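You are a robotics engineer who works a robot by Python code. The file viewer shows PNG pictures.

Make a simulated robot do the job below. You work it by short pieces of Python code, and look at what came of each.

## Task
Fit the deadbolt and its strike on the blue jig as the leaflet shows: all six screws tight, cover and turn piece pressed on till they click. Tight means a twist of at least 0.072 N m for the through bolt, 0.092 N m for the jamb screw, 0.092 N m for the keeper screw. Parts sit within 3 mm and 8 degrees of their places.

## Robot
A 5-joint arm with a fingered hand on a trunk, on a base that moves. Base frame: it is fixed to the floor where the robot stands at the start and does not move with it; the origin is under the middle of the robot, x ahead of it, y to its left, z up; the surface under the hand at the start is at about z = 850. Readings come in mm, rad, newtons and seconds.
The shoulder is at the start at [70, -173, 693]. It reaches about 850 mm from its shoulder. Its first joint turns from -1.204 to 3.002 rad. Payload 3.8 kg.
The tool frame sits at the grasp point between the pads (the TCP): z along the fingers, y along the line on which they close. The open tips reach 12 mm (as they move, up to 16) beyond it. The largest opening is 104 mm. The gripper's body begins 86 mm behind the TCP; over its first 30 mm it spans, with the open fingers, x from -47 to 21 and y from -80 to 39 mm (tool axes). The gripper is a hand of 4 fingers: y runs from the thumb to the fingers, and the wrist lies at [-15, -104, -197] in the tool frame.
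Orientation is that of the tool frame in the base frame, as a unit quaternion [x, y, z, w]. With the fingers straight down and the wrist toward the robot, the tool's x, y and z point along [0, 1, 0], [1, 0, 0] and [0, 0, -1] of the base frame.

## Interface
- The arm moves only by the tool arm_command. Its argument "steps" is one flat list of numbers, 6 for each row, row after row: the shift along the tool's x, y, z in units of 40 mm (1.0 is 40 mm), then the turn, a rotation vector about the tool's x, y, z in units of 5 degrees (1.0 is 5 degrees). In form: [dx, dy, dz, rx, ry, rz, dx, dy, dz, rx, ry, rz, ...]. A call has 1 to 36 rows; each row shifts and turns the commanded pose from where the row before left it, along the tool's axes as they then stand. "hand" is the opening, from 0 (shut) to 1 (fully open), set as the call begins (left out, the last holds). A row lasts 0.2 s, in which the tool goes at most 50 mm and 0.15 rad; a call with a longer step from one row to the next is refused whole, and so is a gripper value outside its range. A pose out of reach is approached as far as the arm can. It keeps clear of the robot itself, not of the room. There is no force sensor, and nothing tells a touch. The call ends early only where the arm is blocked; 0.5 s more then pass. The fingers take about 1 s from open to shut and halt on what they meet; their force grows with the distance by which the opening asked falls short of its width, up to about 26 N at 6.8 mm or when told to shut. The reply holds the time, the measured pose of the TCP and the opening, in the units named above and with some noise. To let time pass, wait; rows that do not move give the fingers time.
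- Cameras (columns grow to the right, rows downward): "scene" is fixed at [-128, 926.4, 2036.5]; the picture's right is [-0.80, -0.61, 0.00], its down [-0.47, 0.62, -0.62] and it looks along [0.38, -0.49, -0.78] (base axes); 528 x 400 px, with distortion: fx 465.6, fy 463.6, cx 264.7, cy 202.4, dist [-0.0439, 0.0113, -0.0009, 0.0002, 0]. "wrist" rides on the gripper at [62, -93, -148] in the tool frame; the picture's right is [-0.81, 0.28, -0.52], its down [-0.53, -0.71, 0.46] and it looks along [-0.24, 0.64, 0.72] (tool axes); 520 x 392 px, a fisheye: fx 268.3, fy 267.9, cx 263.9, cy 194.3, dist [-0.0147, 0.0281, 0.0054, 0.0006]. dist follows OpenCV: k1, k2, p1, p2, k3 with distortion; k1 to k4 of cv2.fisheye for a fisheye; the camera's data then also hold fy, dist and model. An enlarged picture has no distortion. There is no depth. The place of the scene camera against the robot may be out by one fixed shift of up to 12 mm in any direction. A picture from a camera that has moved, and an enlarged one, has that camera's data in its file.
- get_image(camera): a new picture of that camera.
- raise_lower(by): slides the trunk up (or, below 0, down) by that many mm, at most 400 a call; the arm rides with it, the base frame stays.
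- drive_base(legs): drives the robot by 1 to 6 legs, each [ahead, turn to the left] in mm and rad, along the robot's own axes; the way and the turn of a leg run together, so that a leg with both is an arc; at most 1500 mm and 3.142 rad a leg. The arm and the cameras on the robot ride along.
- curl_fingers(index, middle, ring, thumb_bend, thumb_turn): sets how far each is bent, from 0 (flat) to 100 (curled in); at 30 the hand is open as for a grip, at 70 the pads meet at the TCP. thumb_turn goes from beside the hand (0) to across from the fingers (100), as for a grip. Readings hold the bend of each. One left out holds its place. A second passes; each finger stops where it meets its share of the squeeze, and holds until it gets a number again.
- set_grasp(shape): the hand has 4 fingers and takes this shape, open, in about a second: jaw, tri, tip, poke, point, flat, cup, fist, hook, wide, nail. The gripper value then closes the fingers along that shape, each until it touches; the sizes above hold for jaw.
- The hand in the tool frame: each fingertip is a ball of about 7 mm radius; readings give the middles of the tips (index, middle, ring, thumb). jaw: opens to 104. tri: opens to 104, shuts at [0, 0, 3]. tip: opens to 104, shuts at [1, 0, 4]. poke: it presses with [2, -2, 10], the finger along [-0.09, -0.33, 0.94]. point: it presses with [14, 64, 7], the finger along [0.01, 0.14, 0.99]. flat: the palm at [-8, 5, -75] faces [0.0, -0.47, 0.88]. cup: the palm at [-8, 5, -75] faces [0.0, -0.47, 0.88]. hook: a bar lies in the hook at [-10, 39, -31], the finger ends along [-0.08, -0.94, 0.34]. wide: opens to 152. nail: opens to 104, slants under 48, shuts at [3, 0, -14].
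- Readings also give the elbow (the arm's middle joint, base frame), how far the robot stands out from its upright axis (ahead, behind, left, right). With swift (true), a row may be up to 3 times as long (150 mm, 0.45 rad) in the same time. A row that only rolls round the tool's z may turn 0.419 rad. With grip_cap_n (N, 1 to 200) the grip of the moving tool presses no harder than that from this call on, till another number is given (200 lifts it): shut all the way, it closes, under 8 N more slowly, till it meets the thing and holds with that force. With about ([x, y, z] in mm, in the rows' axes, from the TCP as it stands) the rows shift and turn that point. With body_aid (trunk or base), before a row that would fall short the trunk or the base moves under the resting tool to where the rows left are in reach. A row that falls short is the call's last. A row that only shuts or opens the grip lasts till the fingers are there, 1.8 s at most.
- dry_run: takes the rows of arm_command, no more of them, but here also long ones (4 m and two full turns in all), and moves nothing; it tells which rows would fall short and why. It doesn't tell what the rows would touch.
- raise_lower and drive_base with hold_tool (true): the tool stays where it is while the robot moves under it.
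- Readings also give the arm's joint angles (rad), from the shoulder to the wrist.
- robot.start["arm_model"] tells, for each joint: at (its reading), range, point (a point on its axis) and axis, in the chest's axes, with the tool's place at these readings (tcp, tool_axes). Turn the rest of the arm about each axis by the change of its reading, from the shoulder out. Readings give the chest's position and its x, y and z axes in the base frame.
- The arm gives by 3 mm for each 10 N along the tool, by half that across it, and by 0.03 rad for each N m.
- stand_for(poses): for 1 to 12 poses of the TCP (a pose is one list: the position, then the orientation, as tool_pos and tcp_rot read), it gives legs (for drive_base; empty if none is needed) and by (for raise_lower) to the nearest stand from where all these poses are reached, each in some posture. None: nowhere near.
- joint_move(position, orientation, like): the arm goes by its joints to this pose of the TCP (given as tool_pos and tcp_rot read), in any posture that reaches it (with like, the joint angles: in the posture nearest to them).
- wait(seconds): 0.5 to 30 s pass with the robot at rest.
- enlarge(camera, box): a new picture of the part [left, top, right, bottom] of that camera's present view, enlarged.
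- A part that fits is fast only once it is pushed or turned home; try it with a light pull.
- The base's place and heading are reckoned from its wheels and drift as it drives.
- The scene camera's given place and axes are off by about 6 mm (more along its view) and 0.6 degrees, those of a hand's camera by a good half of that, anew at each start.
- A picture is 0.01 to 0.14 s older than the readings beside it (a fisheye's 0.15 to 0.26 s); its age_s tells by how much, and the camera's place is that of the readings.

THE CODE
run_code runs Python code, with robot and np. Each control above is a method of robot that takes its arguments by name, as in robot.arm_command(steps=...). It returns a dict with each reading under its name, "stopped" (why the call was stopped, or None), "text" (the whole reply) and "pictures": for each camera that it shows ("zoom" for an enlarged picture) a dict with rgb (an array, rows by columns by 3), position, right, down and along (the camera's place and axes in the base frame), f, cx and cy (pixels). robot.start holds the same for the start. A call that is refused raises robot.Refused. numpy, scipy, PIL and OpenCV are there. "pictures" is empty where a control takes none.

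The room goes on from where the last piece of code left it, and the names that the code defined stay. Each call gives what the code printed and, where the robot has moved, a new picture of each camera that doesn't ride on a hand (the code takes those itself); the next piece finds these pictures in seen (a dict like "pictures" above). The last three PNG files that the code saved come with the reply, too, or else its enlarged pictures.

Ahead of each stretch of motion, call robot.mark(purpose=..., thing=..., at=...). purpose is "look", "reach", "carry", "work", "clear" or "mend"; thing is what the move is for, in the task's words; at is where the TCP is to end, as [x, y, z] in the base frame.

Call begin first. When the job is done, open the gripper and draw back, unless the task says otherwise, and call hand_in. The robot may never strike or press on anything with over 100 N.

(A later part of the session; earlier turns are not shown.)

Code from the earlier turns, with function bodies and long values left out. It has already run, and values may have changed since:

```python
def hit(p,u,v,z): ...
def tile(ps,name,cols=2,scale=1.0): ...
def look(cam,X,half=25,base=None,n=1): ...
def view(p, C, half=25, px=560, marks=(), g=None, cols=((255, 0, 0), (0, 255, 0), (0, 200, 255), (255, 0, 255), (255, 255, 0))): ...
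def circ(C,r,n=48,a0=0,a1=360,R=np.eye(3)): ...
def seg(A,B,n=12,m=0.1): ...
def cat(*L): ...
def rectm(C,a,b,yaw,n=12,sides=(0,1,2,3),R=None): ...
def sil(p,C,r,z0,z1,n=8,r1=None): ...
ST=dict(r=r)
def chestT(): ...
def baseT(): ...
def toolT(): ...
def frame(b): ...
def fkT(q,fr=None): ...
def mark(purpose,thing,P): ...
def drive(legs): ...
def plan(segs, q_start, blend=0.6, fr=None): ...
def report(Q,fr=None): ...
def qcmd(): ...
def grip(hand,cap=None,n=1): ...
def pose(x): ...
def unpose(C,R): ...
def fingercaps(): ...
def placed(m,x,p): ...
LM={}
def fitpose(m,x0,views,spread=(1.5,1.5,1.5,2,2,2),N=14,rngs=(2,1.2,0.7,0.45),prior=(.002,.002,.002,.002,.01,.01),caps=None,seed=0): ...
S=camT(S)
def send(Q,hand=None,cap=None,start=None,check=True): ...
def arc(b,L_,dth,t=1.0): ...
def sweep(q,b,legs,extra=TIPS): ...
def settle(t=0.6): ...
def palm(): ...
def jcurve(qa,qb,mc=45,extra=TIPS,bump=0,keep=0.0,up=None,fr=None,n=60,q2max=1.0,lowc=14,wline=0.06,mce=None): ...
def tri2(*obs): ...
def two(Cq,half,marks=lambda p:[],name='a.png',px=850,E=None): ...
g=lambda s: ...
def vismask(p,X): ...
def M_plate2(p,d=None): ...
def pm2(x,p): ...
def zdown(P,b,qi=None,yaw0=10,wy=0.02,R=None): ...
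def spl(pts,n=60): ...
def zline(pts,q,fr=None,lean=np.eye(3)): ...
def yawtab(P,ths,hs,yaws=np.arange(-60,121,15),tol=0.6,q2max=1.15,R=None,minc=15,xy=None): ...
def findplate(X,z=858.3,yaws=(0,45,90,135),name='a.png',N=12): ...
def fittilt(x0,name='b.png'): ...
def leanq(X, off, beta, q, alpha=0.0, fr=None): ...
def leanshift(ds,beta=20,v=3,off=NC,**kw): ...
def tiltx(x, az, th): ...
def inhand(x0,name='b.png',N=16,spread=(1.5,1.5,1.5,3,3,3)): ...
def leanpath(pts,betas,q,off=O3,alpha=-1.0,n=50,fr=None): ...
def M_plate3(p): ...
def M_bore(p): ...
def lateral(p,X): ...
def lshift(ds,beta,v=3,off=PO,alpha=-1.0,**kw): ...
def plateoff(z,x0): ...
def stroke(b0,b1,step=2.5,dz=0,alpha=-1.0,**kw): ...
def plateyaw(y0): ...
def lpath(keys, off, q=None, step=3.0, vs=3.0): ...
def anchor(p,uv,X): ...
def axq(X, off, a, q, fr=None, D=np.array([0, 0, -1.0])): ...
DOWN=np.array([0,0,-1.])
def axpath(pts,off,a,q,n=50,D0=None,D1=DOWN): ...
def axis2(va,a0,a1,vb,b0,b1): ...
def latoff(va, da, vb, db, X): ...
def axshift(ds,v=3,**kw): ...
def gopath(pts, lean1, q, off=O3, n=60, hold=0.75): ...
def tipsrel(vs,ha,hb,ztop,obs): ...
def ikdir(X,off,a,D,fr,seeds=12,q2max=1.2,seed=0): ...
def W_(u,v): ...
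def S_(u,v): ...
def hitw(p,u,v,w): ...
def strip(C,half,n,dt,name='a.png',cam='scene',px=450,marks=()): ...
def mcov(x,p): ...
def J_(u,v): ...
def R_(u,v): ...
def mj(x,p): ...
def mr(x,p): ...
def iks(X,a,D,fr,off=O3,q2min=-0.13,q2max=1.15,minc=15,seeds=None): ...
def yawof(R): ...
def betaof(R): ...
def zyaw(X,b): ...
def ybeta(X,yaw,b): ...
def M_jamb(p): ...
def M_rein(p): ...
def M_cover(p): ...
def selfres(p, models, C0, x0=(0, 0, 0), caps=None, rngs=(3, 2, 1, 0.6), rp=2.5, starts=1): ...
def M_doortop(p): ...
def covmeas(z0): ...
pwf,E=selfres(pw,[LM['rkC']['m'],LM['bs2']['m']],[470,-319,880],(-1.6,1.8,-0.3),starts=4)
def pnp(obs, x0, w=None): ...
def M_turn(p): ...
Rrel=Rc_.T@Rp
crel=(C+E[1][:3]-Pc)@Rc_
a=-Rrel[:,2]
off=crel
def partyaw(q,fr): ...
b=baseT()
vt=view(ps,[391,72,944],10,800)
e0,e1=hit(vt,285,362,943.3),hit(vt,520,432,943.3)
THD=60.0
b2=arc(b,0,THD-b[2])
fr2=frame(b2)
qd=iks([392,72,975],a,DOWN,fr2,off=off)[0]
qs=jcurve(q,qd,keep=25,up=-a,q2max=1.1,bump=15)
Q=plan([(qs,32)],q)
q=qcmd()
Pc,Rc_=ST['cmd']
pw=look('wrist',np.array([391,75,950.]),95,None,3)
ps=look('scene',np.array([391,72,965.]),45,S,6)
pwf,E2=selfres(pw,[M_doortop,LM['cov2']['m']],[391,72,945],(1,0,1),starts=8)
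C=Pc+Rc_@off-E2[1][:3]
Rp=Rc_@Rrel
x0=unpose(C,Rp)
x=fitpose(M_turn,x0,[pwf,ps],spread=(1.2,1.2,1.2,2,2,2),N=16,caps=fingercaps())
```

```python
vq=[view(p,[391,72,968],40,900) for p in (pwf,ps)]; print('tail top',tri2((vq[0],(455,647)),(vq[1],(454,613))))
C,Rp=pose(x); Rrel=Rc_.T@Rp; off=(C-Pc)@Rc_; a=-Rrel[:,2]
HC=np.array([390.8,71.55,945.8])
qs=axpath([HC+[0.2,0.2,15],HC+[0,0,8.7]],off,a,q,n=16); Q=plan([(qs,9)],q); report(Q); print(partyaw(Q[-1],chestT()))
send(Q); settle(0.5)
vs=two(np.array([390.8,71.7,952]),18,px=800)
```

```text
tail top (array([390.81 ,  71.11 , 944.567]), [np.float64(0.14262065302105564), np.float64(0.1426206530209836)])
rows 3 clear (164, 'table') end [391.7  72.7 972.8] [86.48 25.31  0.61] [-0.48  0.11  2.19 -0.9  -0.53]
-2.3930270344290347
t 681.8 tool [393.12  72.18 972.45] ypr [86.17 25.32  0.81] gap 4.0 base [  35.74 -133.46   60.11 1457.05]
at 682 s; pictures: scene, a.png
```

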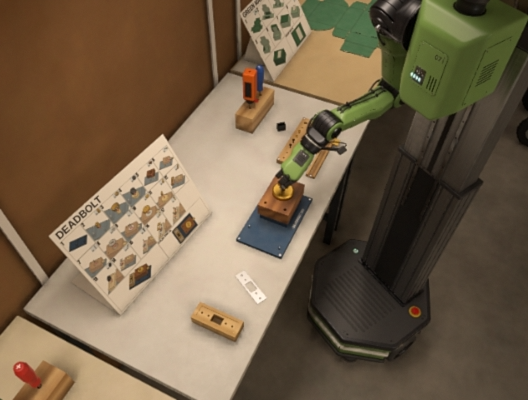

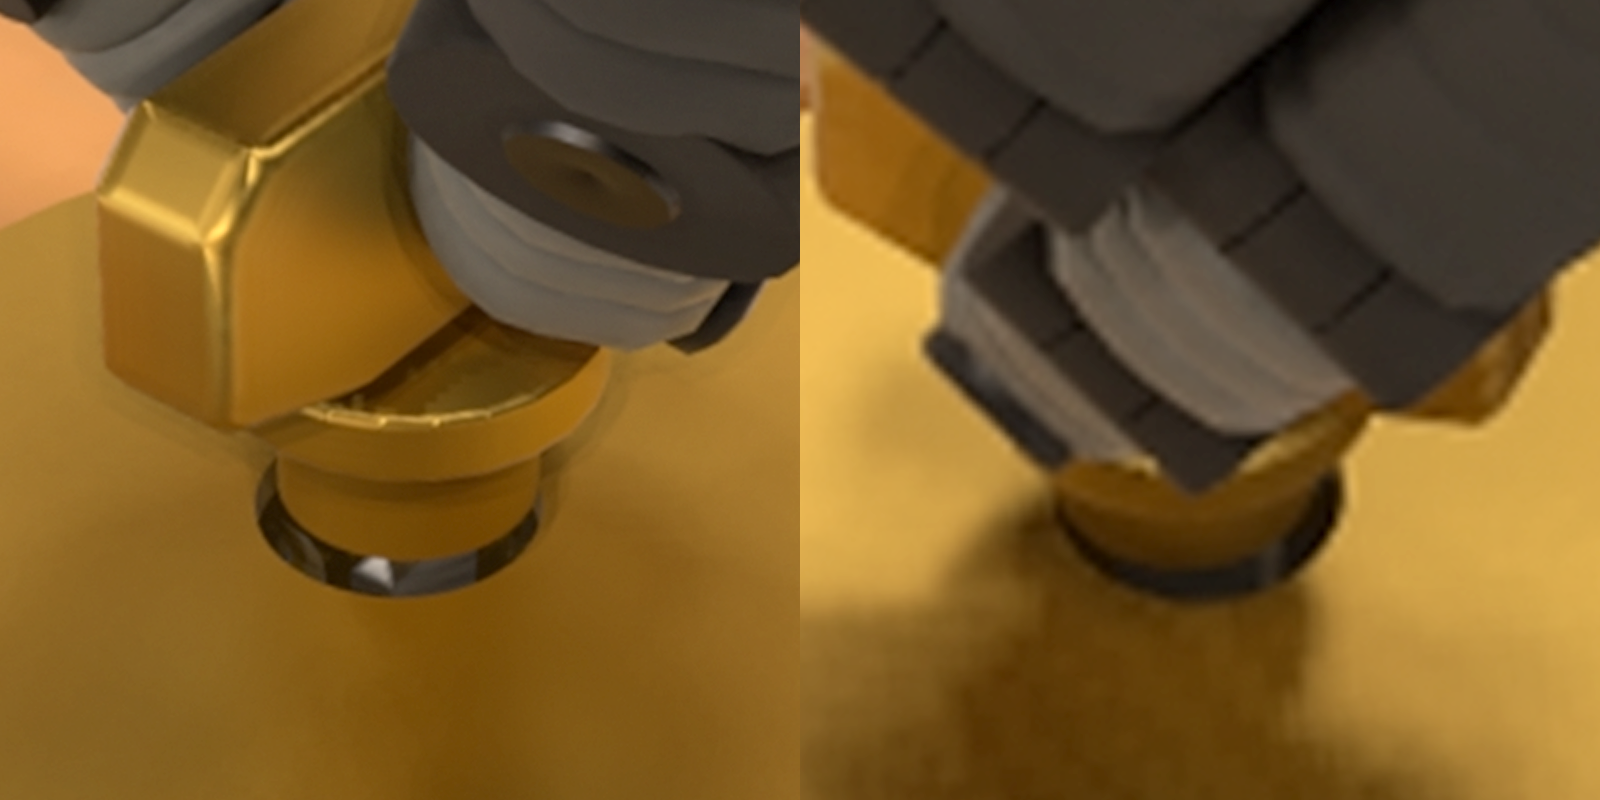

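```python
va,vb=vs; o=latoff(va,7,vb,-11,HC); print(o)
mark('work','turn piece',ST['cmd'][0]-[0,0,10]); Z0=ST['cmd'][0][2]
axshift([[-o[0]*1.2,-o[1]*1.2,-0.4],[0,0,-0.6],[0,0,-8.5]],v=1.5); settle(0.5); print(toolT()[0]-ST['cmd'][0],ST['r']['fingertips'])
vs=two(np.array([390.8,71.7,954]),24,marks=lambda p:[placed(M_turn,[390.8,71.65,945.8,-1.5,0,0],p)[0]] if p['cam']=='scene' else [],px=800)
```

```text
[ 0.54  -0.021]
t 684.3 tool [389.94  72.61 966.95] ypr [86.4  25.32  0.86] gap 2.5 base [  34.99 -133.1    60.11 1456.05]
[-0.881 -0.263  3.432] [[1.2, 8.9, 4.8], [-9.6, -2.1, -59.3], [-25.1, -3.9, -65.3], [-0.5, -9.1, 2.3]]
at 685 s; pictures: scene, a.png
```

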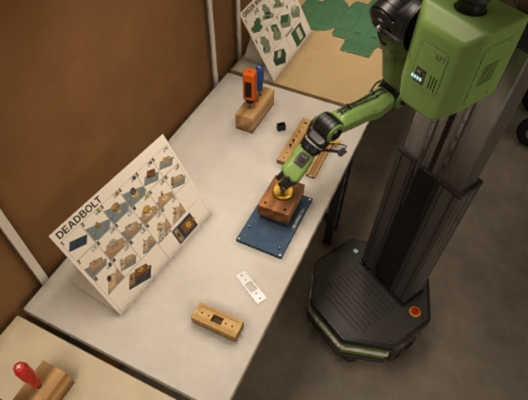

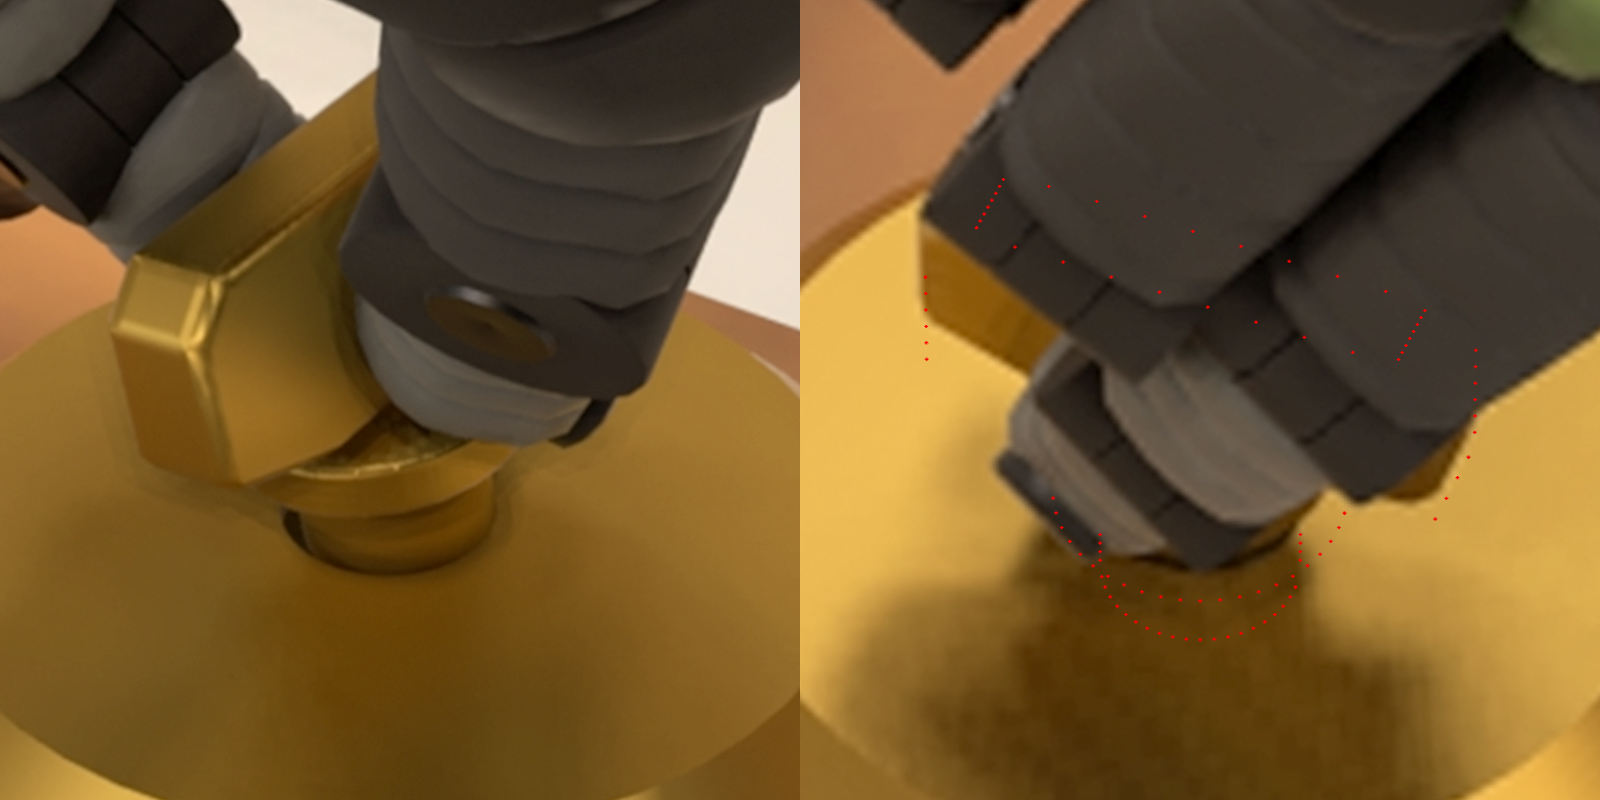

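```python
mark('mend','turn piece',ST['cmd'][0]+[0,0,6])
axshift([[0,0,6.0]],v=3); settle(0.5); print(toolT()[0]-ST['cmd'][0],ST['r']['fingertips'])
def turnmeas(x0,spread=(1,1,1,3,4,4)):
    pw=look('wrist',np.array([391,72,952.]),48,None,3); ps=look('scene',np.array([391,72,955.]),40,S,6)
    cc=[(np.array([375,72,960.]),np.array([407,72,960.]),12)]
    pwf,E2=selfres(pw,[LM['cov2']['m']],[391,72,945],(0,0,0),caps=fingercaps()+palm()[:1]+cc,starts=6)
    x=fitpose(M_turn,x0,[pwf,ps],spread=spread,N=24,caps=fingercaps())
    vs=[view(p,[391,72,957],24,900,marks=[ST['mod'](p)[0],LM['cov2']['m'](p)[0]]) for p in (pwf,ps)]; tile(vs,'a.png',2); return x,vs
x,vs=turnmeas([390.5,72,953.5,-2,-6,-2])
```

```text
t 685.4 tool [390.82  70.9  968.95] ypr [86.29 25.17  0.41] gap 1.9 base [  35.54 -132.4    60.1  1456.05]
[-0.274 -1.809 -0.368] [[1.2, 8.2, 3.8], [-9.6, -2.1, -59.3], [-25.1, -3.9, -65.3], [1.1, -10.0, 3.0]]
selfres [-0.38  0.4   1.99 -0.01  0.01  0.  ] score 0.53 n 110
  score 0.467 [390.69  71.78 952.33  -1.68   0.64  -1.68]
  score 0.463 [390.78  71.79 952.26  -1.28   0.34  -2.08]
  score 0.463 [390.79  71.75 952.26  -1.36   0.23  -2.11]
at 686 s; pictures: scene, a.png
```

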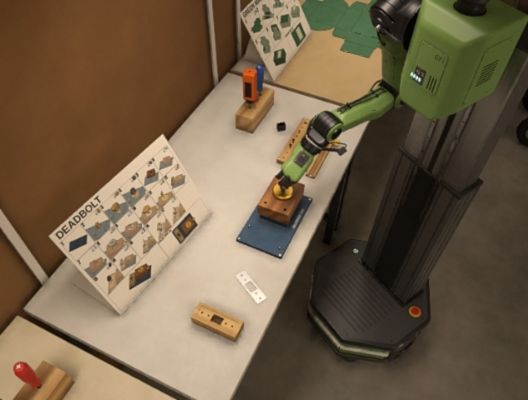

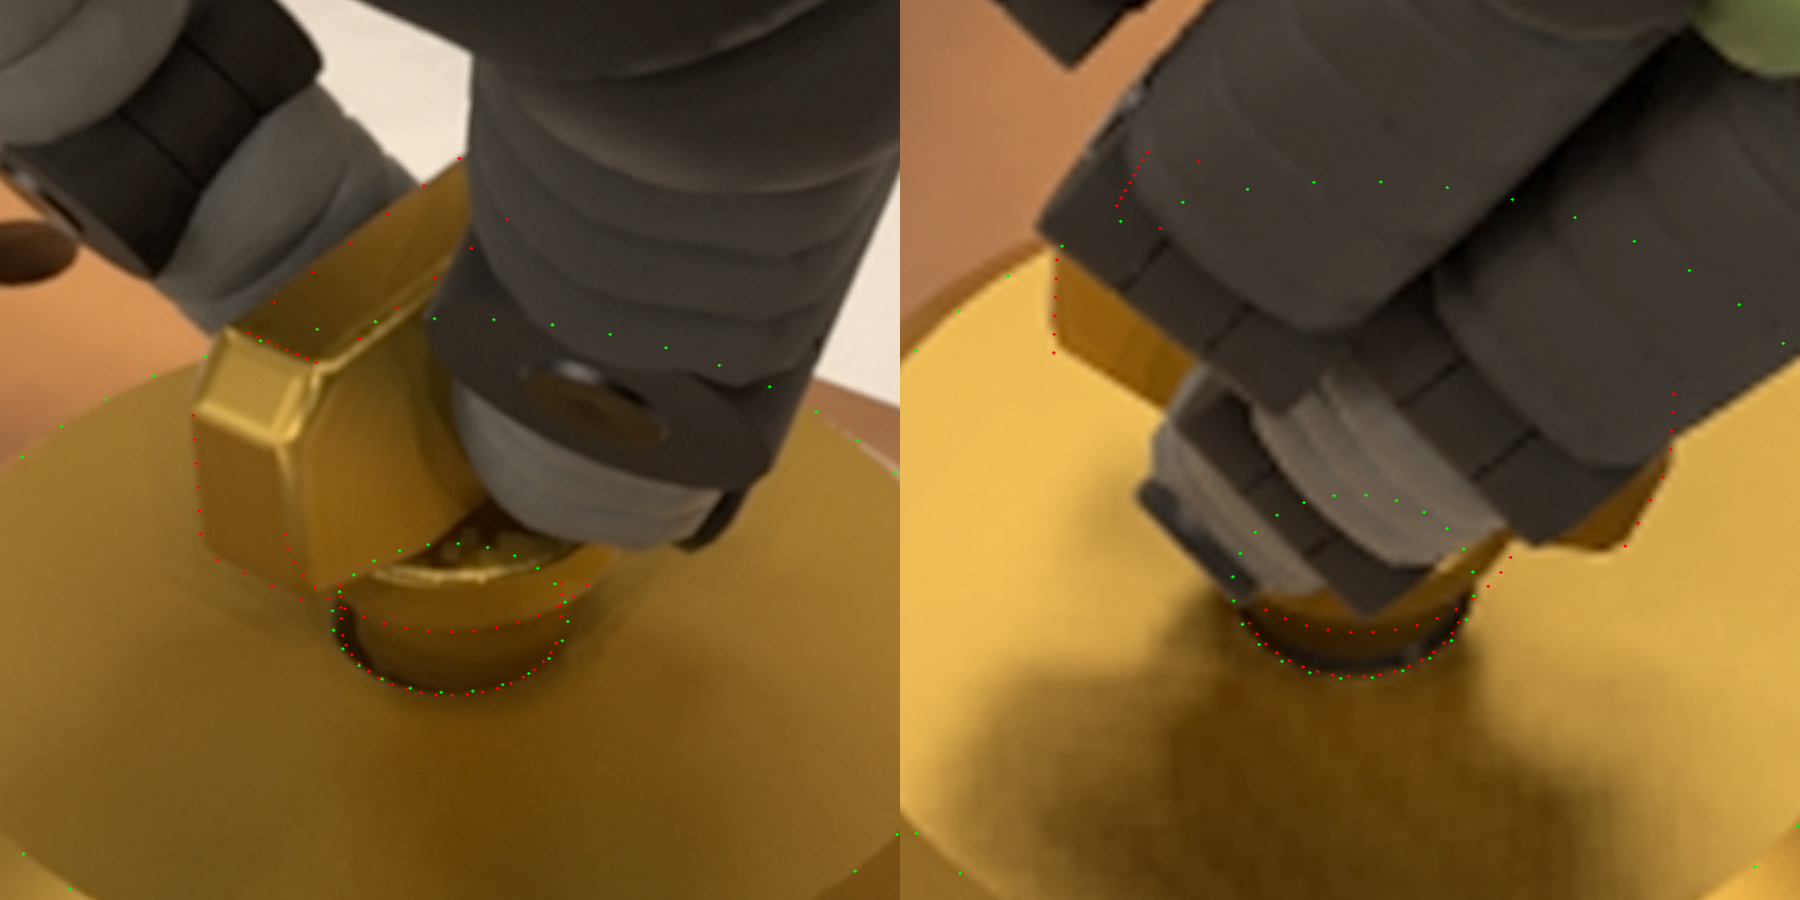

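```python
ST['E']=(np.array([391,72,945.]),np.r_[0,0,1,0,0,0.])
vs=two(np.array([390.8,71.7,947]),11,px=900)
```

```text
at 686 s; pictures: a.png
```

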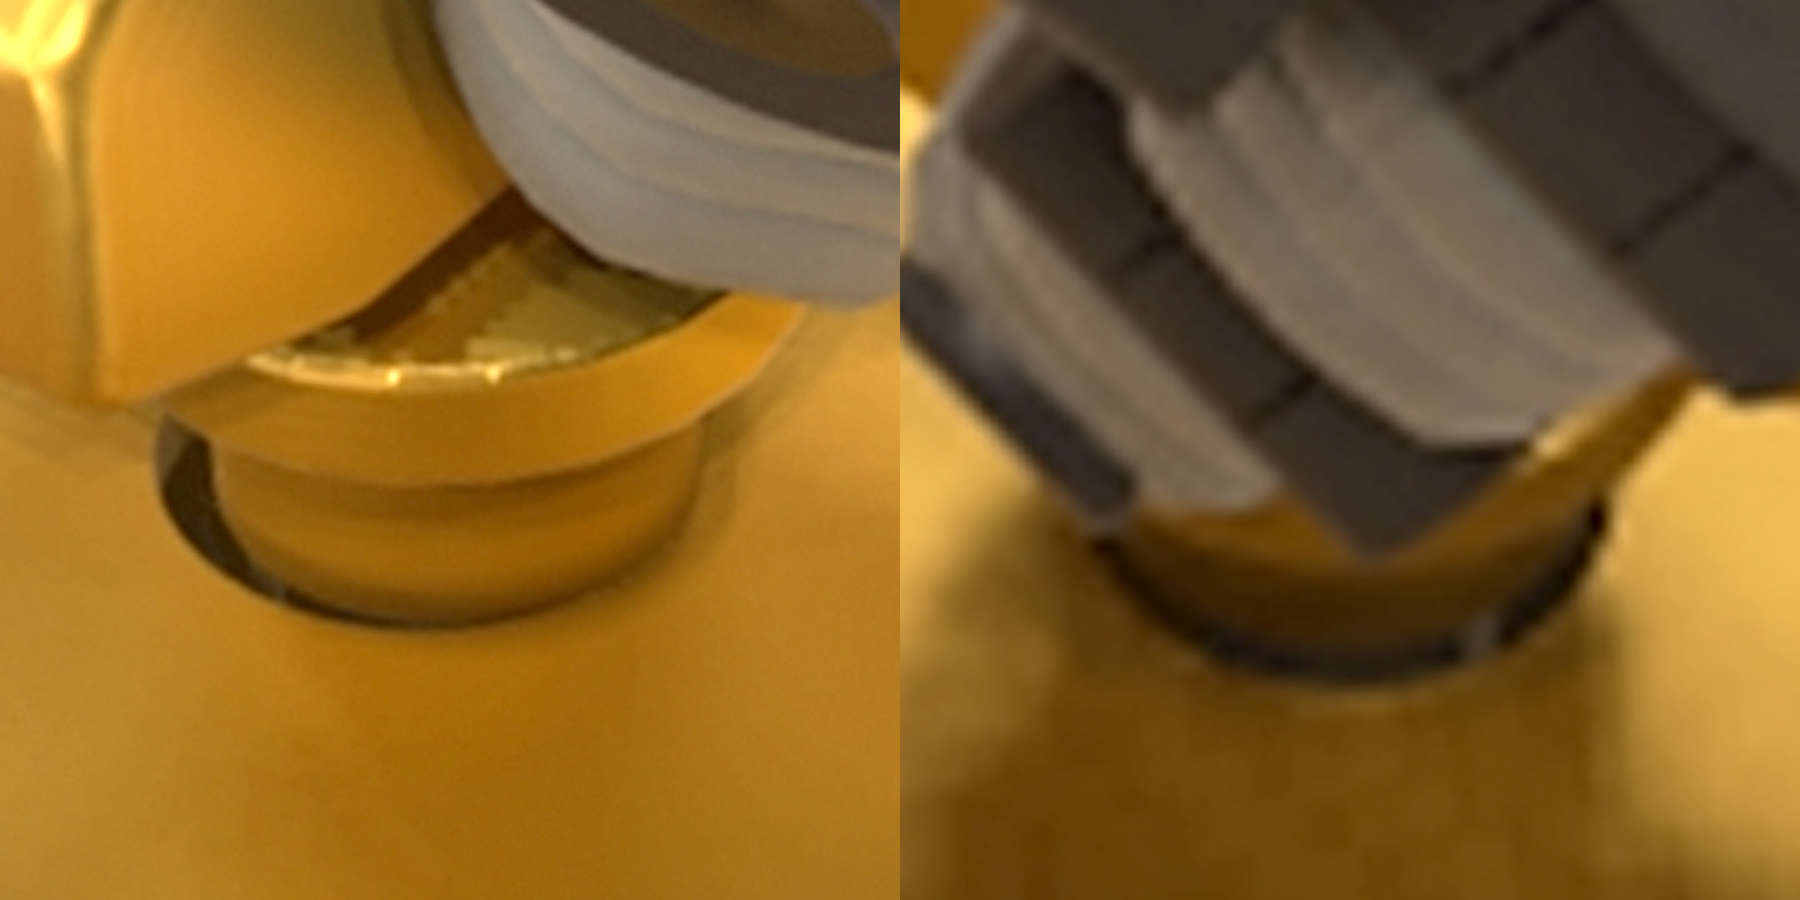

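```python
va,vb=vs; o=latoff(va,35,vb,-3,HC); print(o)
axshift([[0,0,1.0],[-o[0]*1.1,-o[1]*1.1,0]],v=3); settle(0.6)
vs=two(np.array([390.8,71.7,947]),11,px=900)
```

```text
[ 0.377 -0.781]
t 686.4 tool [391.37  71.61 970.15] ypr [86.4  25.07  0.45] gap 1.6 base [  35.44 -132.38   60.11 1456.05]
at 687 s; pictures: scene, a.png
```

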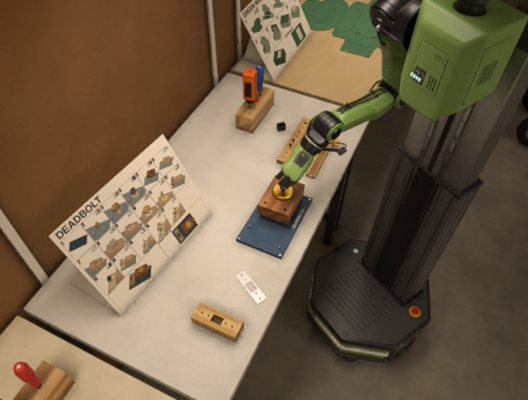

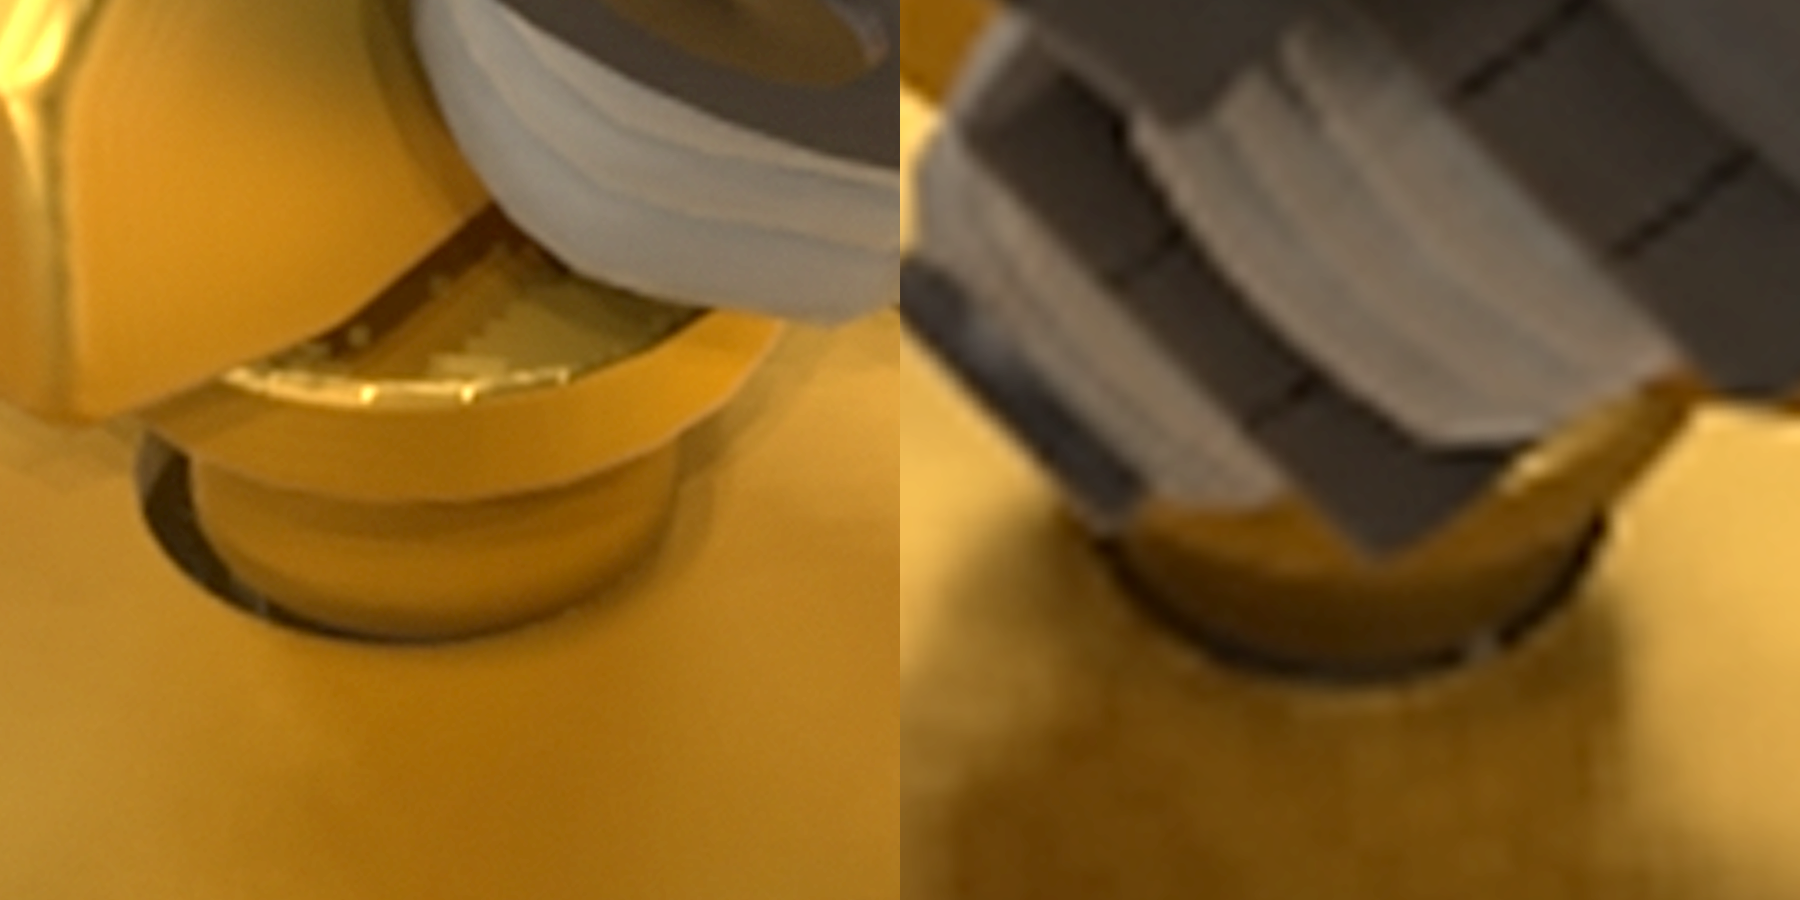

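```python
axshift([[0,0,1.5],[-0.2,0.5,0]],v=3); settle(0.6)
vs=two(np.array([390.8,71.7,947]),11,px=900)
```

```text
t 687.7 tool [391.21  71.84 971.35] ypr [86.29 25.07  0.43] gap 1.5 base [  35.4  -132.57   60.11 1456.15]
at 688 s; pictures: scene, a.png
```

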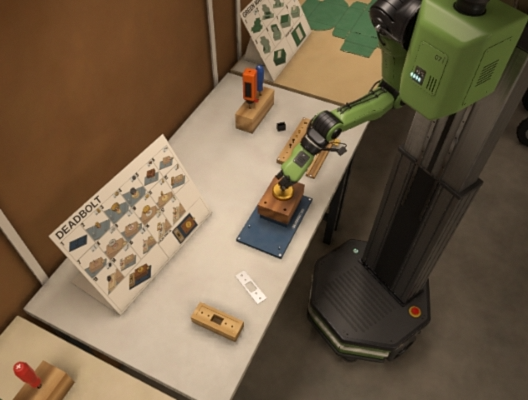

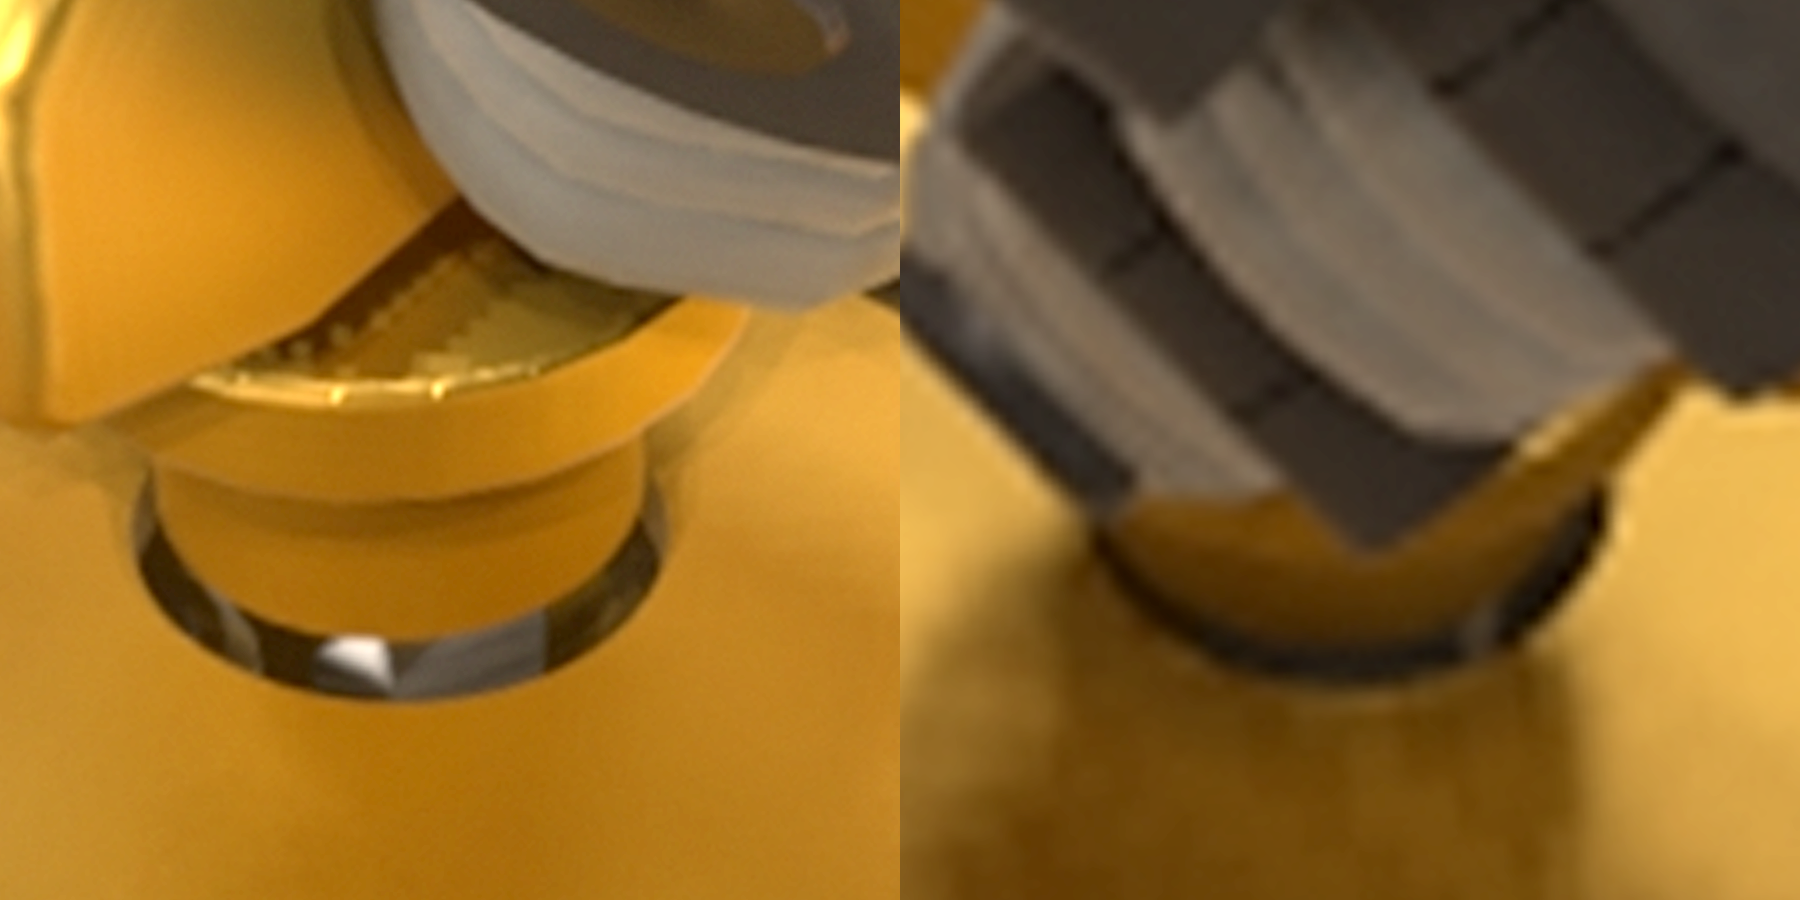

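```python
mark('work','turn piece',ST['cmd'][0]-[0,0,9])
axshift([[-0.35,0.15,-1.0],[0,0,-2.2]],v=1.2); settle(0.6)
vs=two(np.array([390.8,71.7,947]),11,px=900)
```

```text
t 689.3 tool [389.55  72.69 968.15] ypr [86.4  25.07  0.45] gap 1.5 base [  35.52 -132.49   60.11 1456.15]
at 690 s; pictures: scene, a.png
```

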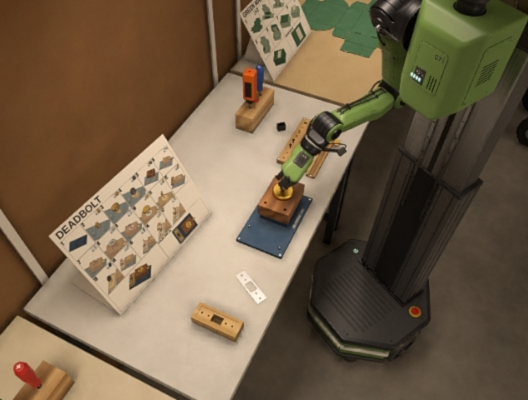

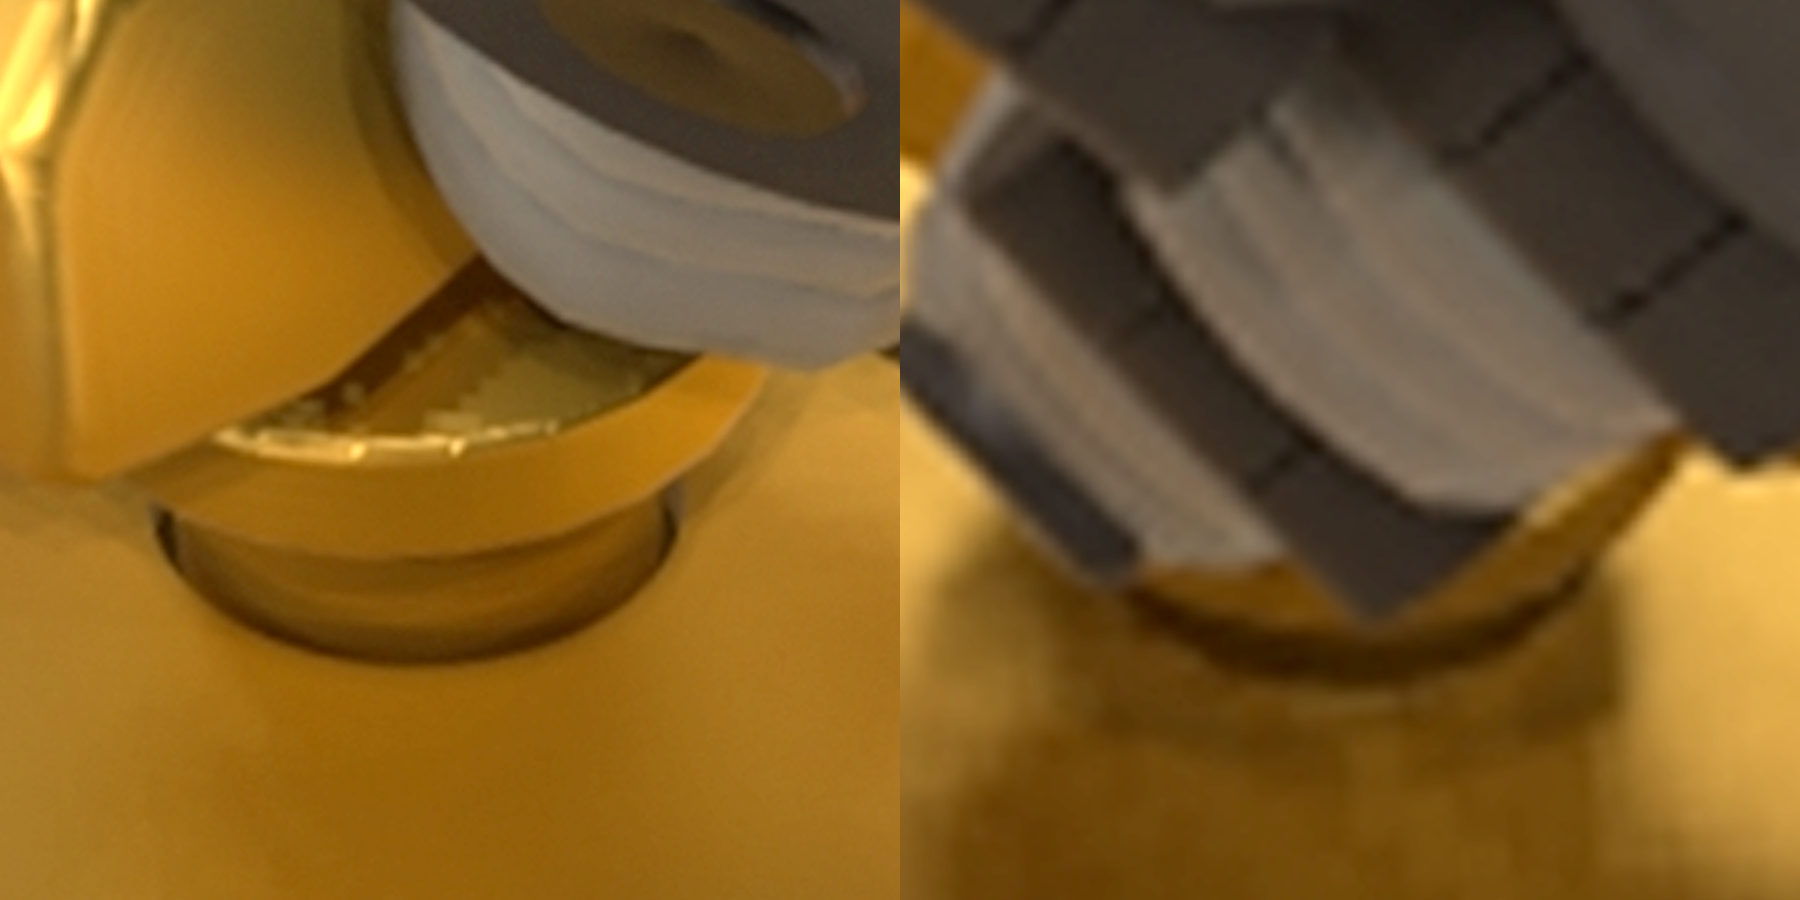

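```python
axshift([[0,0,-3.0]],v=1.0); settle(0.6); print(toolT()[0]-ST['cmd'][0])
vs=two(np.array([390.8,71.7,947]),11,px=900)
```

```text
t 690.5 tool [390.64  72.57 964.85] ypr [86.4  25.15  0.33] gap 1.5 base [  35.4  -132.57   60.11 1456.15]
[ 0.653 -1.477 -0.568]
at 691 s; pictures: scene, a.png
```

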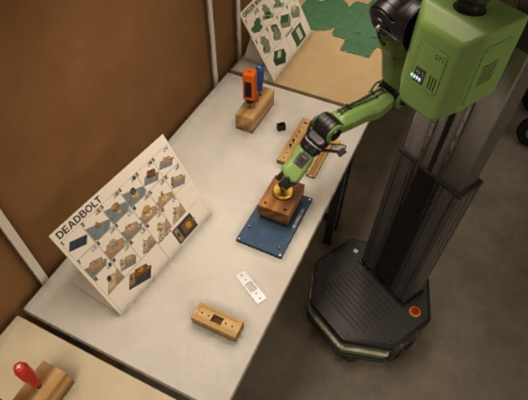

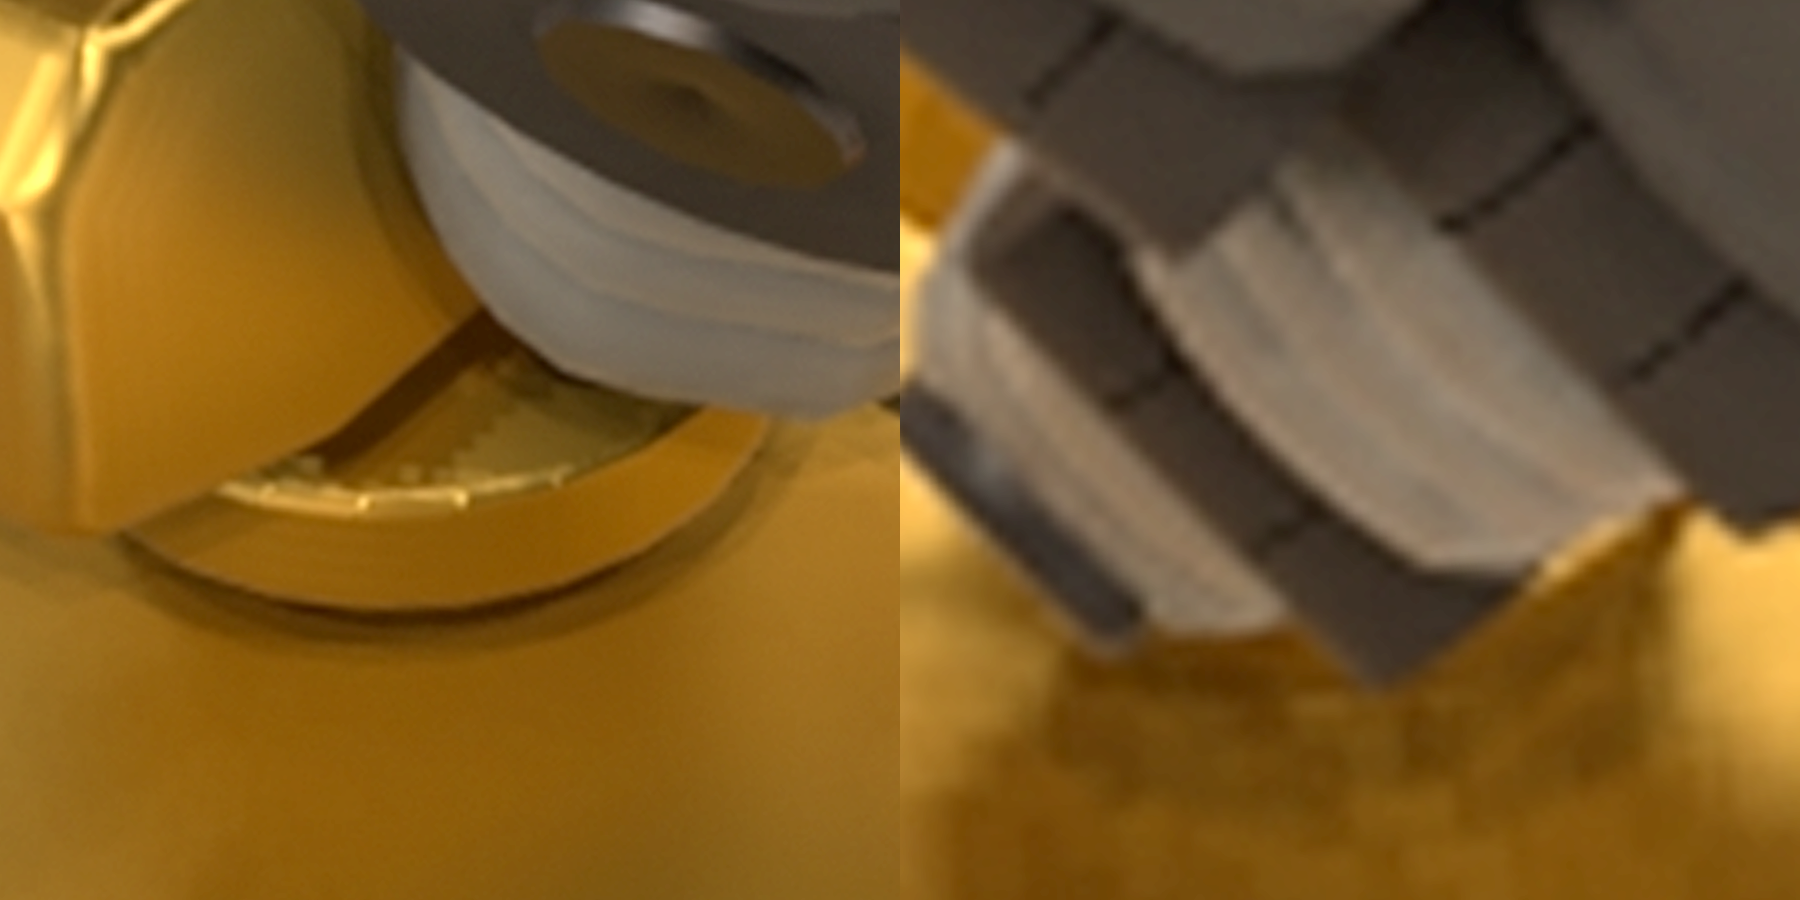

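```python
axshift([[0,0,-4.5]],v=1.5); settle(0.6); print(toolT()[0]-ST['cmd'][0],ST['cmd'][0],ST['r']['fingertips'])
x,vs=turnmeas([390.8,71.7,946.3,-2,0,0],spread=(0.5,0.5,0.7,2,1,1))
```

```text
t 692.1 tool [390.55  73.1  962.45] ypr [86.52 25.09  0.7 ] gap 1.4 base [  35.64 -134.46   60.1  1456.55]
[ 0.418 -1.125  1.332] [390.127  74.223 961.118] [[1.8, 6.2, 4.6], [-9.6, -2.1, -59.3], [-25.1, -3.9, -65.3], [0.0, -11.1, 3.1]]
selfres [ 0.78  0.75  0.57 -0.01  0.01  0.  ] score 0.53 n 109
  score 0.383 [394.    71.13 948.85  -7.56   3.43 -11.59]
  score 0.381 [394.04  71.13 948.89  -8.16   3.77 -11.75]
  score 0.380 [393.92  71.11 948.87  -6.82   3.17 -11.15]
at 693 s; pictures: scene, a.png
```

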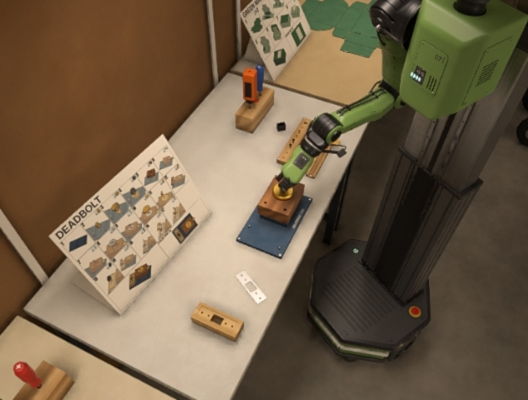

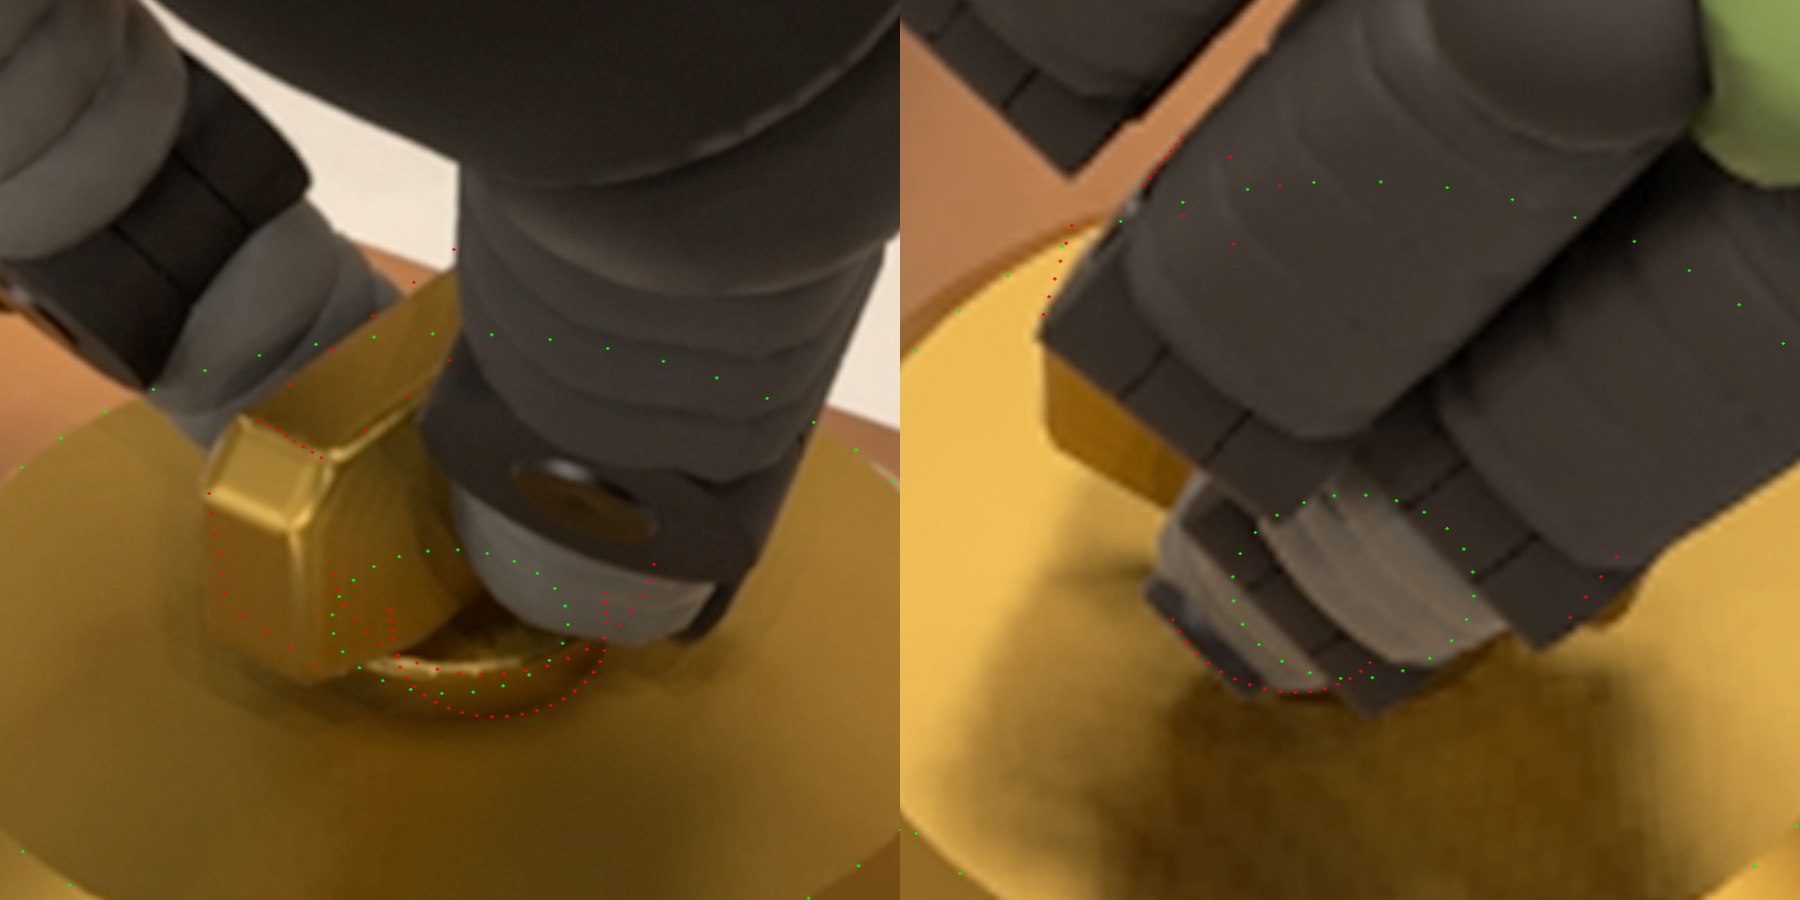

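```python
mark('reach','turn piece',ST['cmd'][0]+[0,0,22])
grip(14/104,cap=200); ZG=ST['cmd'][0].copy()
axshift([[0.3,-1.0,11],[0,0,12]],v=12); settle(0.5)
ps0=look('scene',np.array([391,72,955.]),30,S,6); pw0=look('wrist',np.array([391,72,955.]),36,None,2)
grip(0,cap=200); print(ST['cmd'][0])
mark('work','turn piece',ST['cmd'][0]-[0,0,13])
axshift([[0,0,-5],[0,0,-7]],v=2.5); settle(0.5); print(toolT()[0]-ST['cmd'][0],ST['r']['fingertips'])
ps1=look('scene',np.array([391,72,955.]),30,S,6); pw1=look('wrist',np.array([391,72,955.]),36,None,2)
mk=lambda p:[placed(M_turn,[390.8,71.65,945.8,-1.5,0,0],p)[0]]
tile([view(pw0,[391,72,958],28,640),view(ps0,[391,72,957],28,640,marks=mk(ps0)),view(pw1,[391,72,958],28,640),view(ps1,[391,72,957],28,640,marks=mk(ps1))],'a.png',2)
```

```text
t 694.2 tool [391.94  73.94 960.45] ypr [86.4  25.08  0.56] gap 12.4 base [  36.07 -132.3    60.11 1457.55]
[[0.7, 14.1, 3.6], [-8.8, -3.7, -49.5], [-25.2, -7.3, -55.6], [0.5, -14.5, 2.8]] [64.0, 94.0, 95.0, 65.0, 100.0]
t 695.6 tool [389.31  73.04 983.95] ypr [86.29 25.17  0.41] gap 12.3 base [  35.97 -132.28   60.11 1457.55]
t 697.0 tool [389.21  73.06 983.85] ypr [86.4  25.07  0.45] gap 0.2 base [  36.07 -132.3    60.11 1457.55]
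[[2.1, 2.9, 3.7], [-8.4, -3.4, -49.1], [-24.6, -7.1, -56.6], [0.9, -5.7, 3.2]] [70.0, 94.0, 96.0, 70.0, 100.0]
[390.431  73.22  984.118]
t 699.4 tool [390.37  73.24 975.55] ypr [86.29 25.22  0.85] gap 0.2 base [  35.07 -134.24   60.11 1457.45]
[0.058 0.092 3.532] [[2.1, 2.4, 3.9], [-8.5, -3.5, -46.9], [-25.3, -7.4, -56.2], [-4.3, -5.8, 4.2]]
at 700 s; pictures: scene, a.png
```

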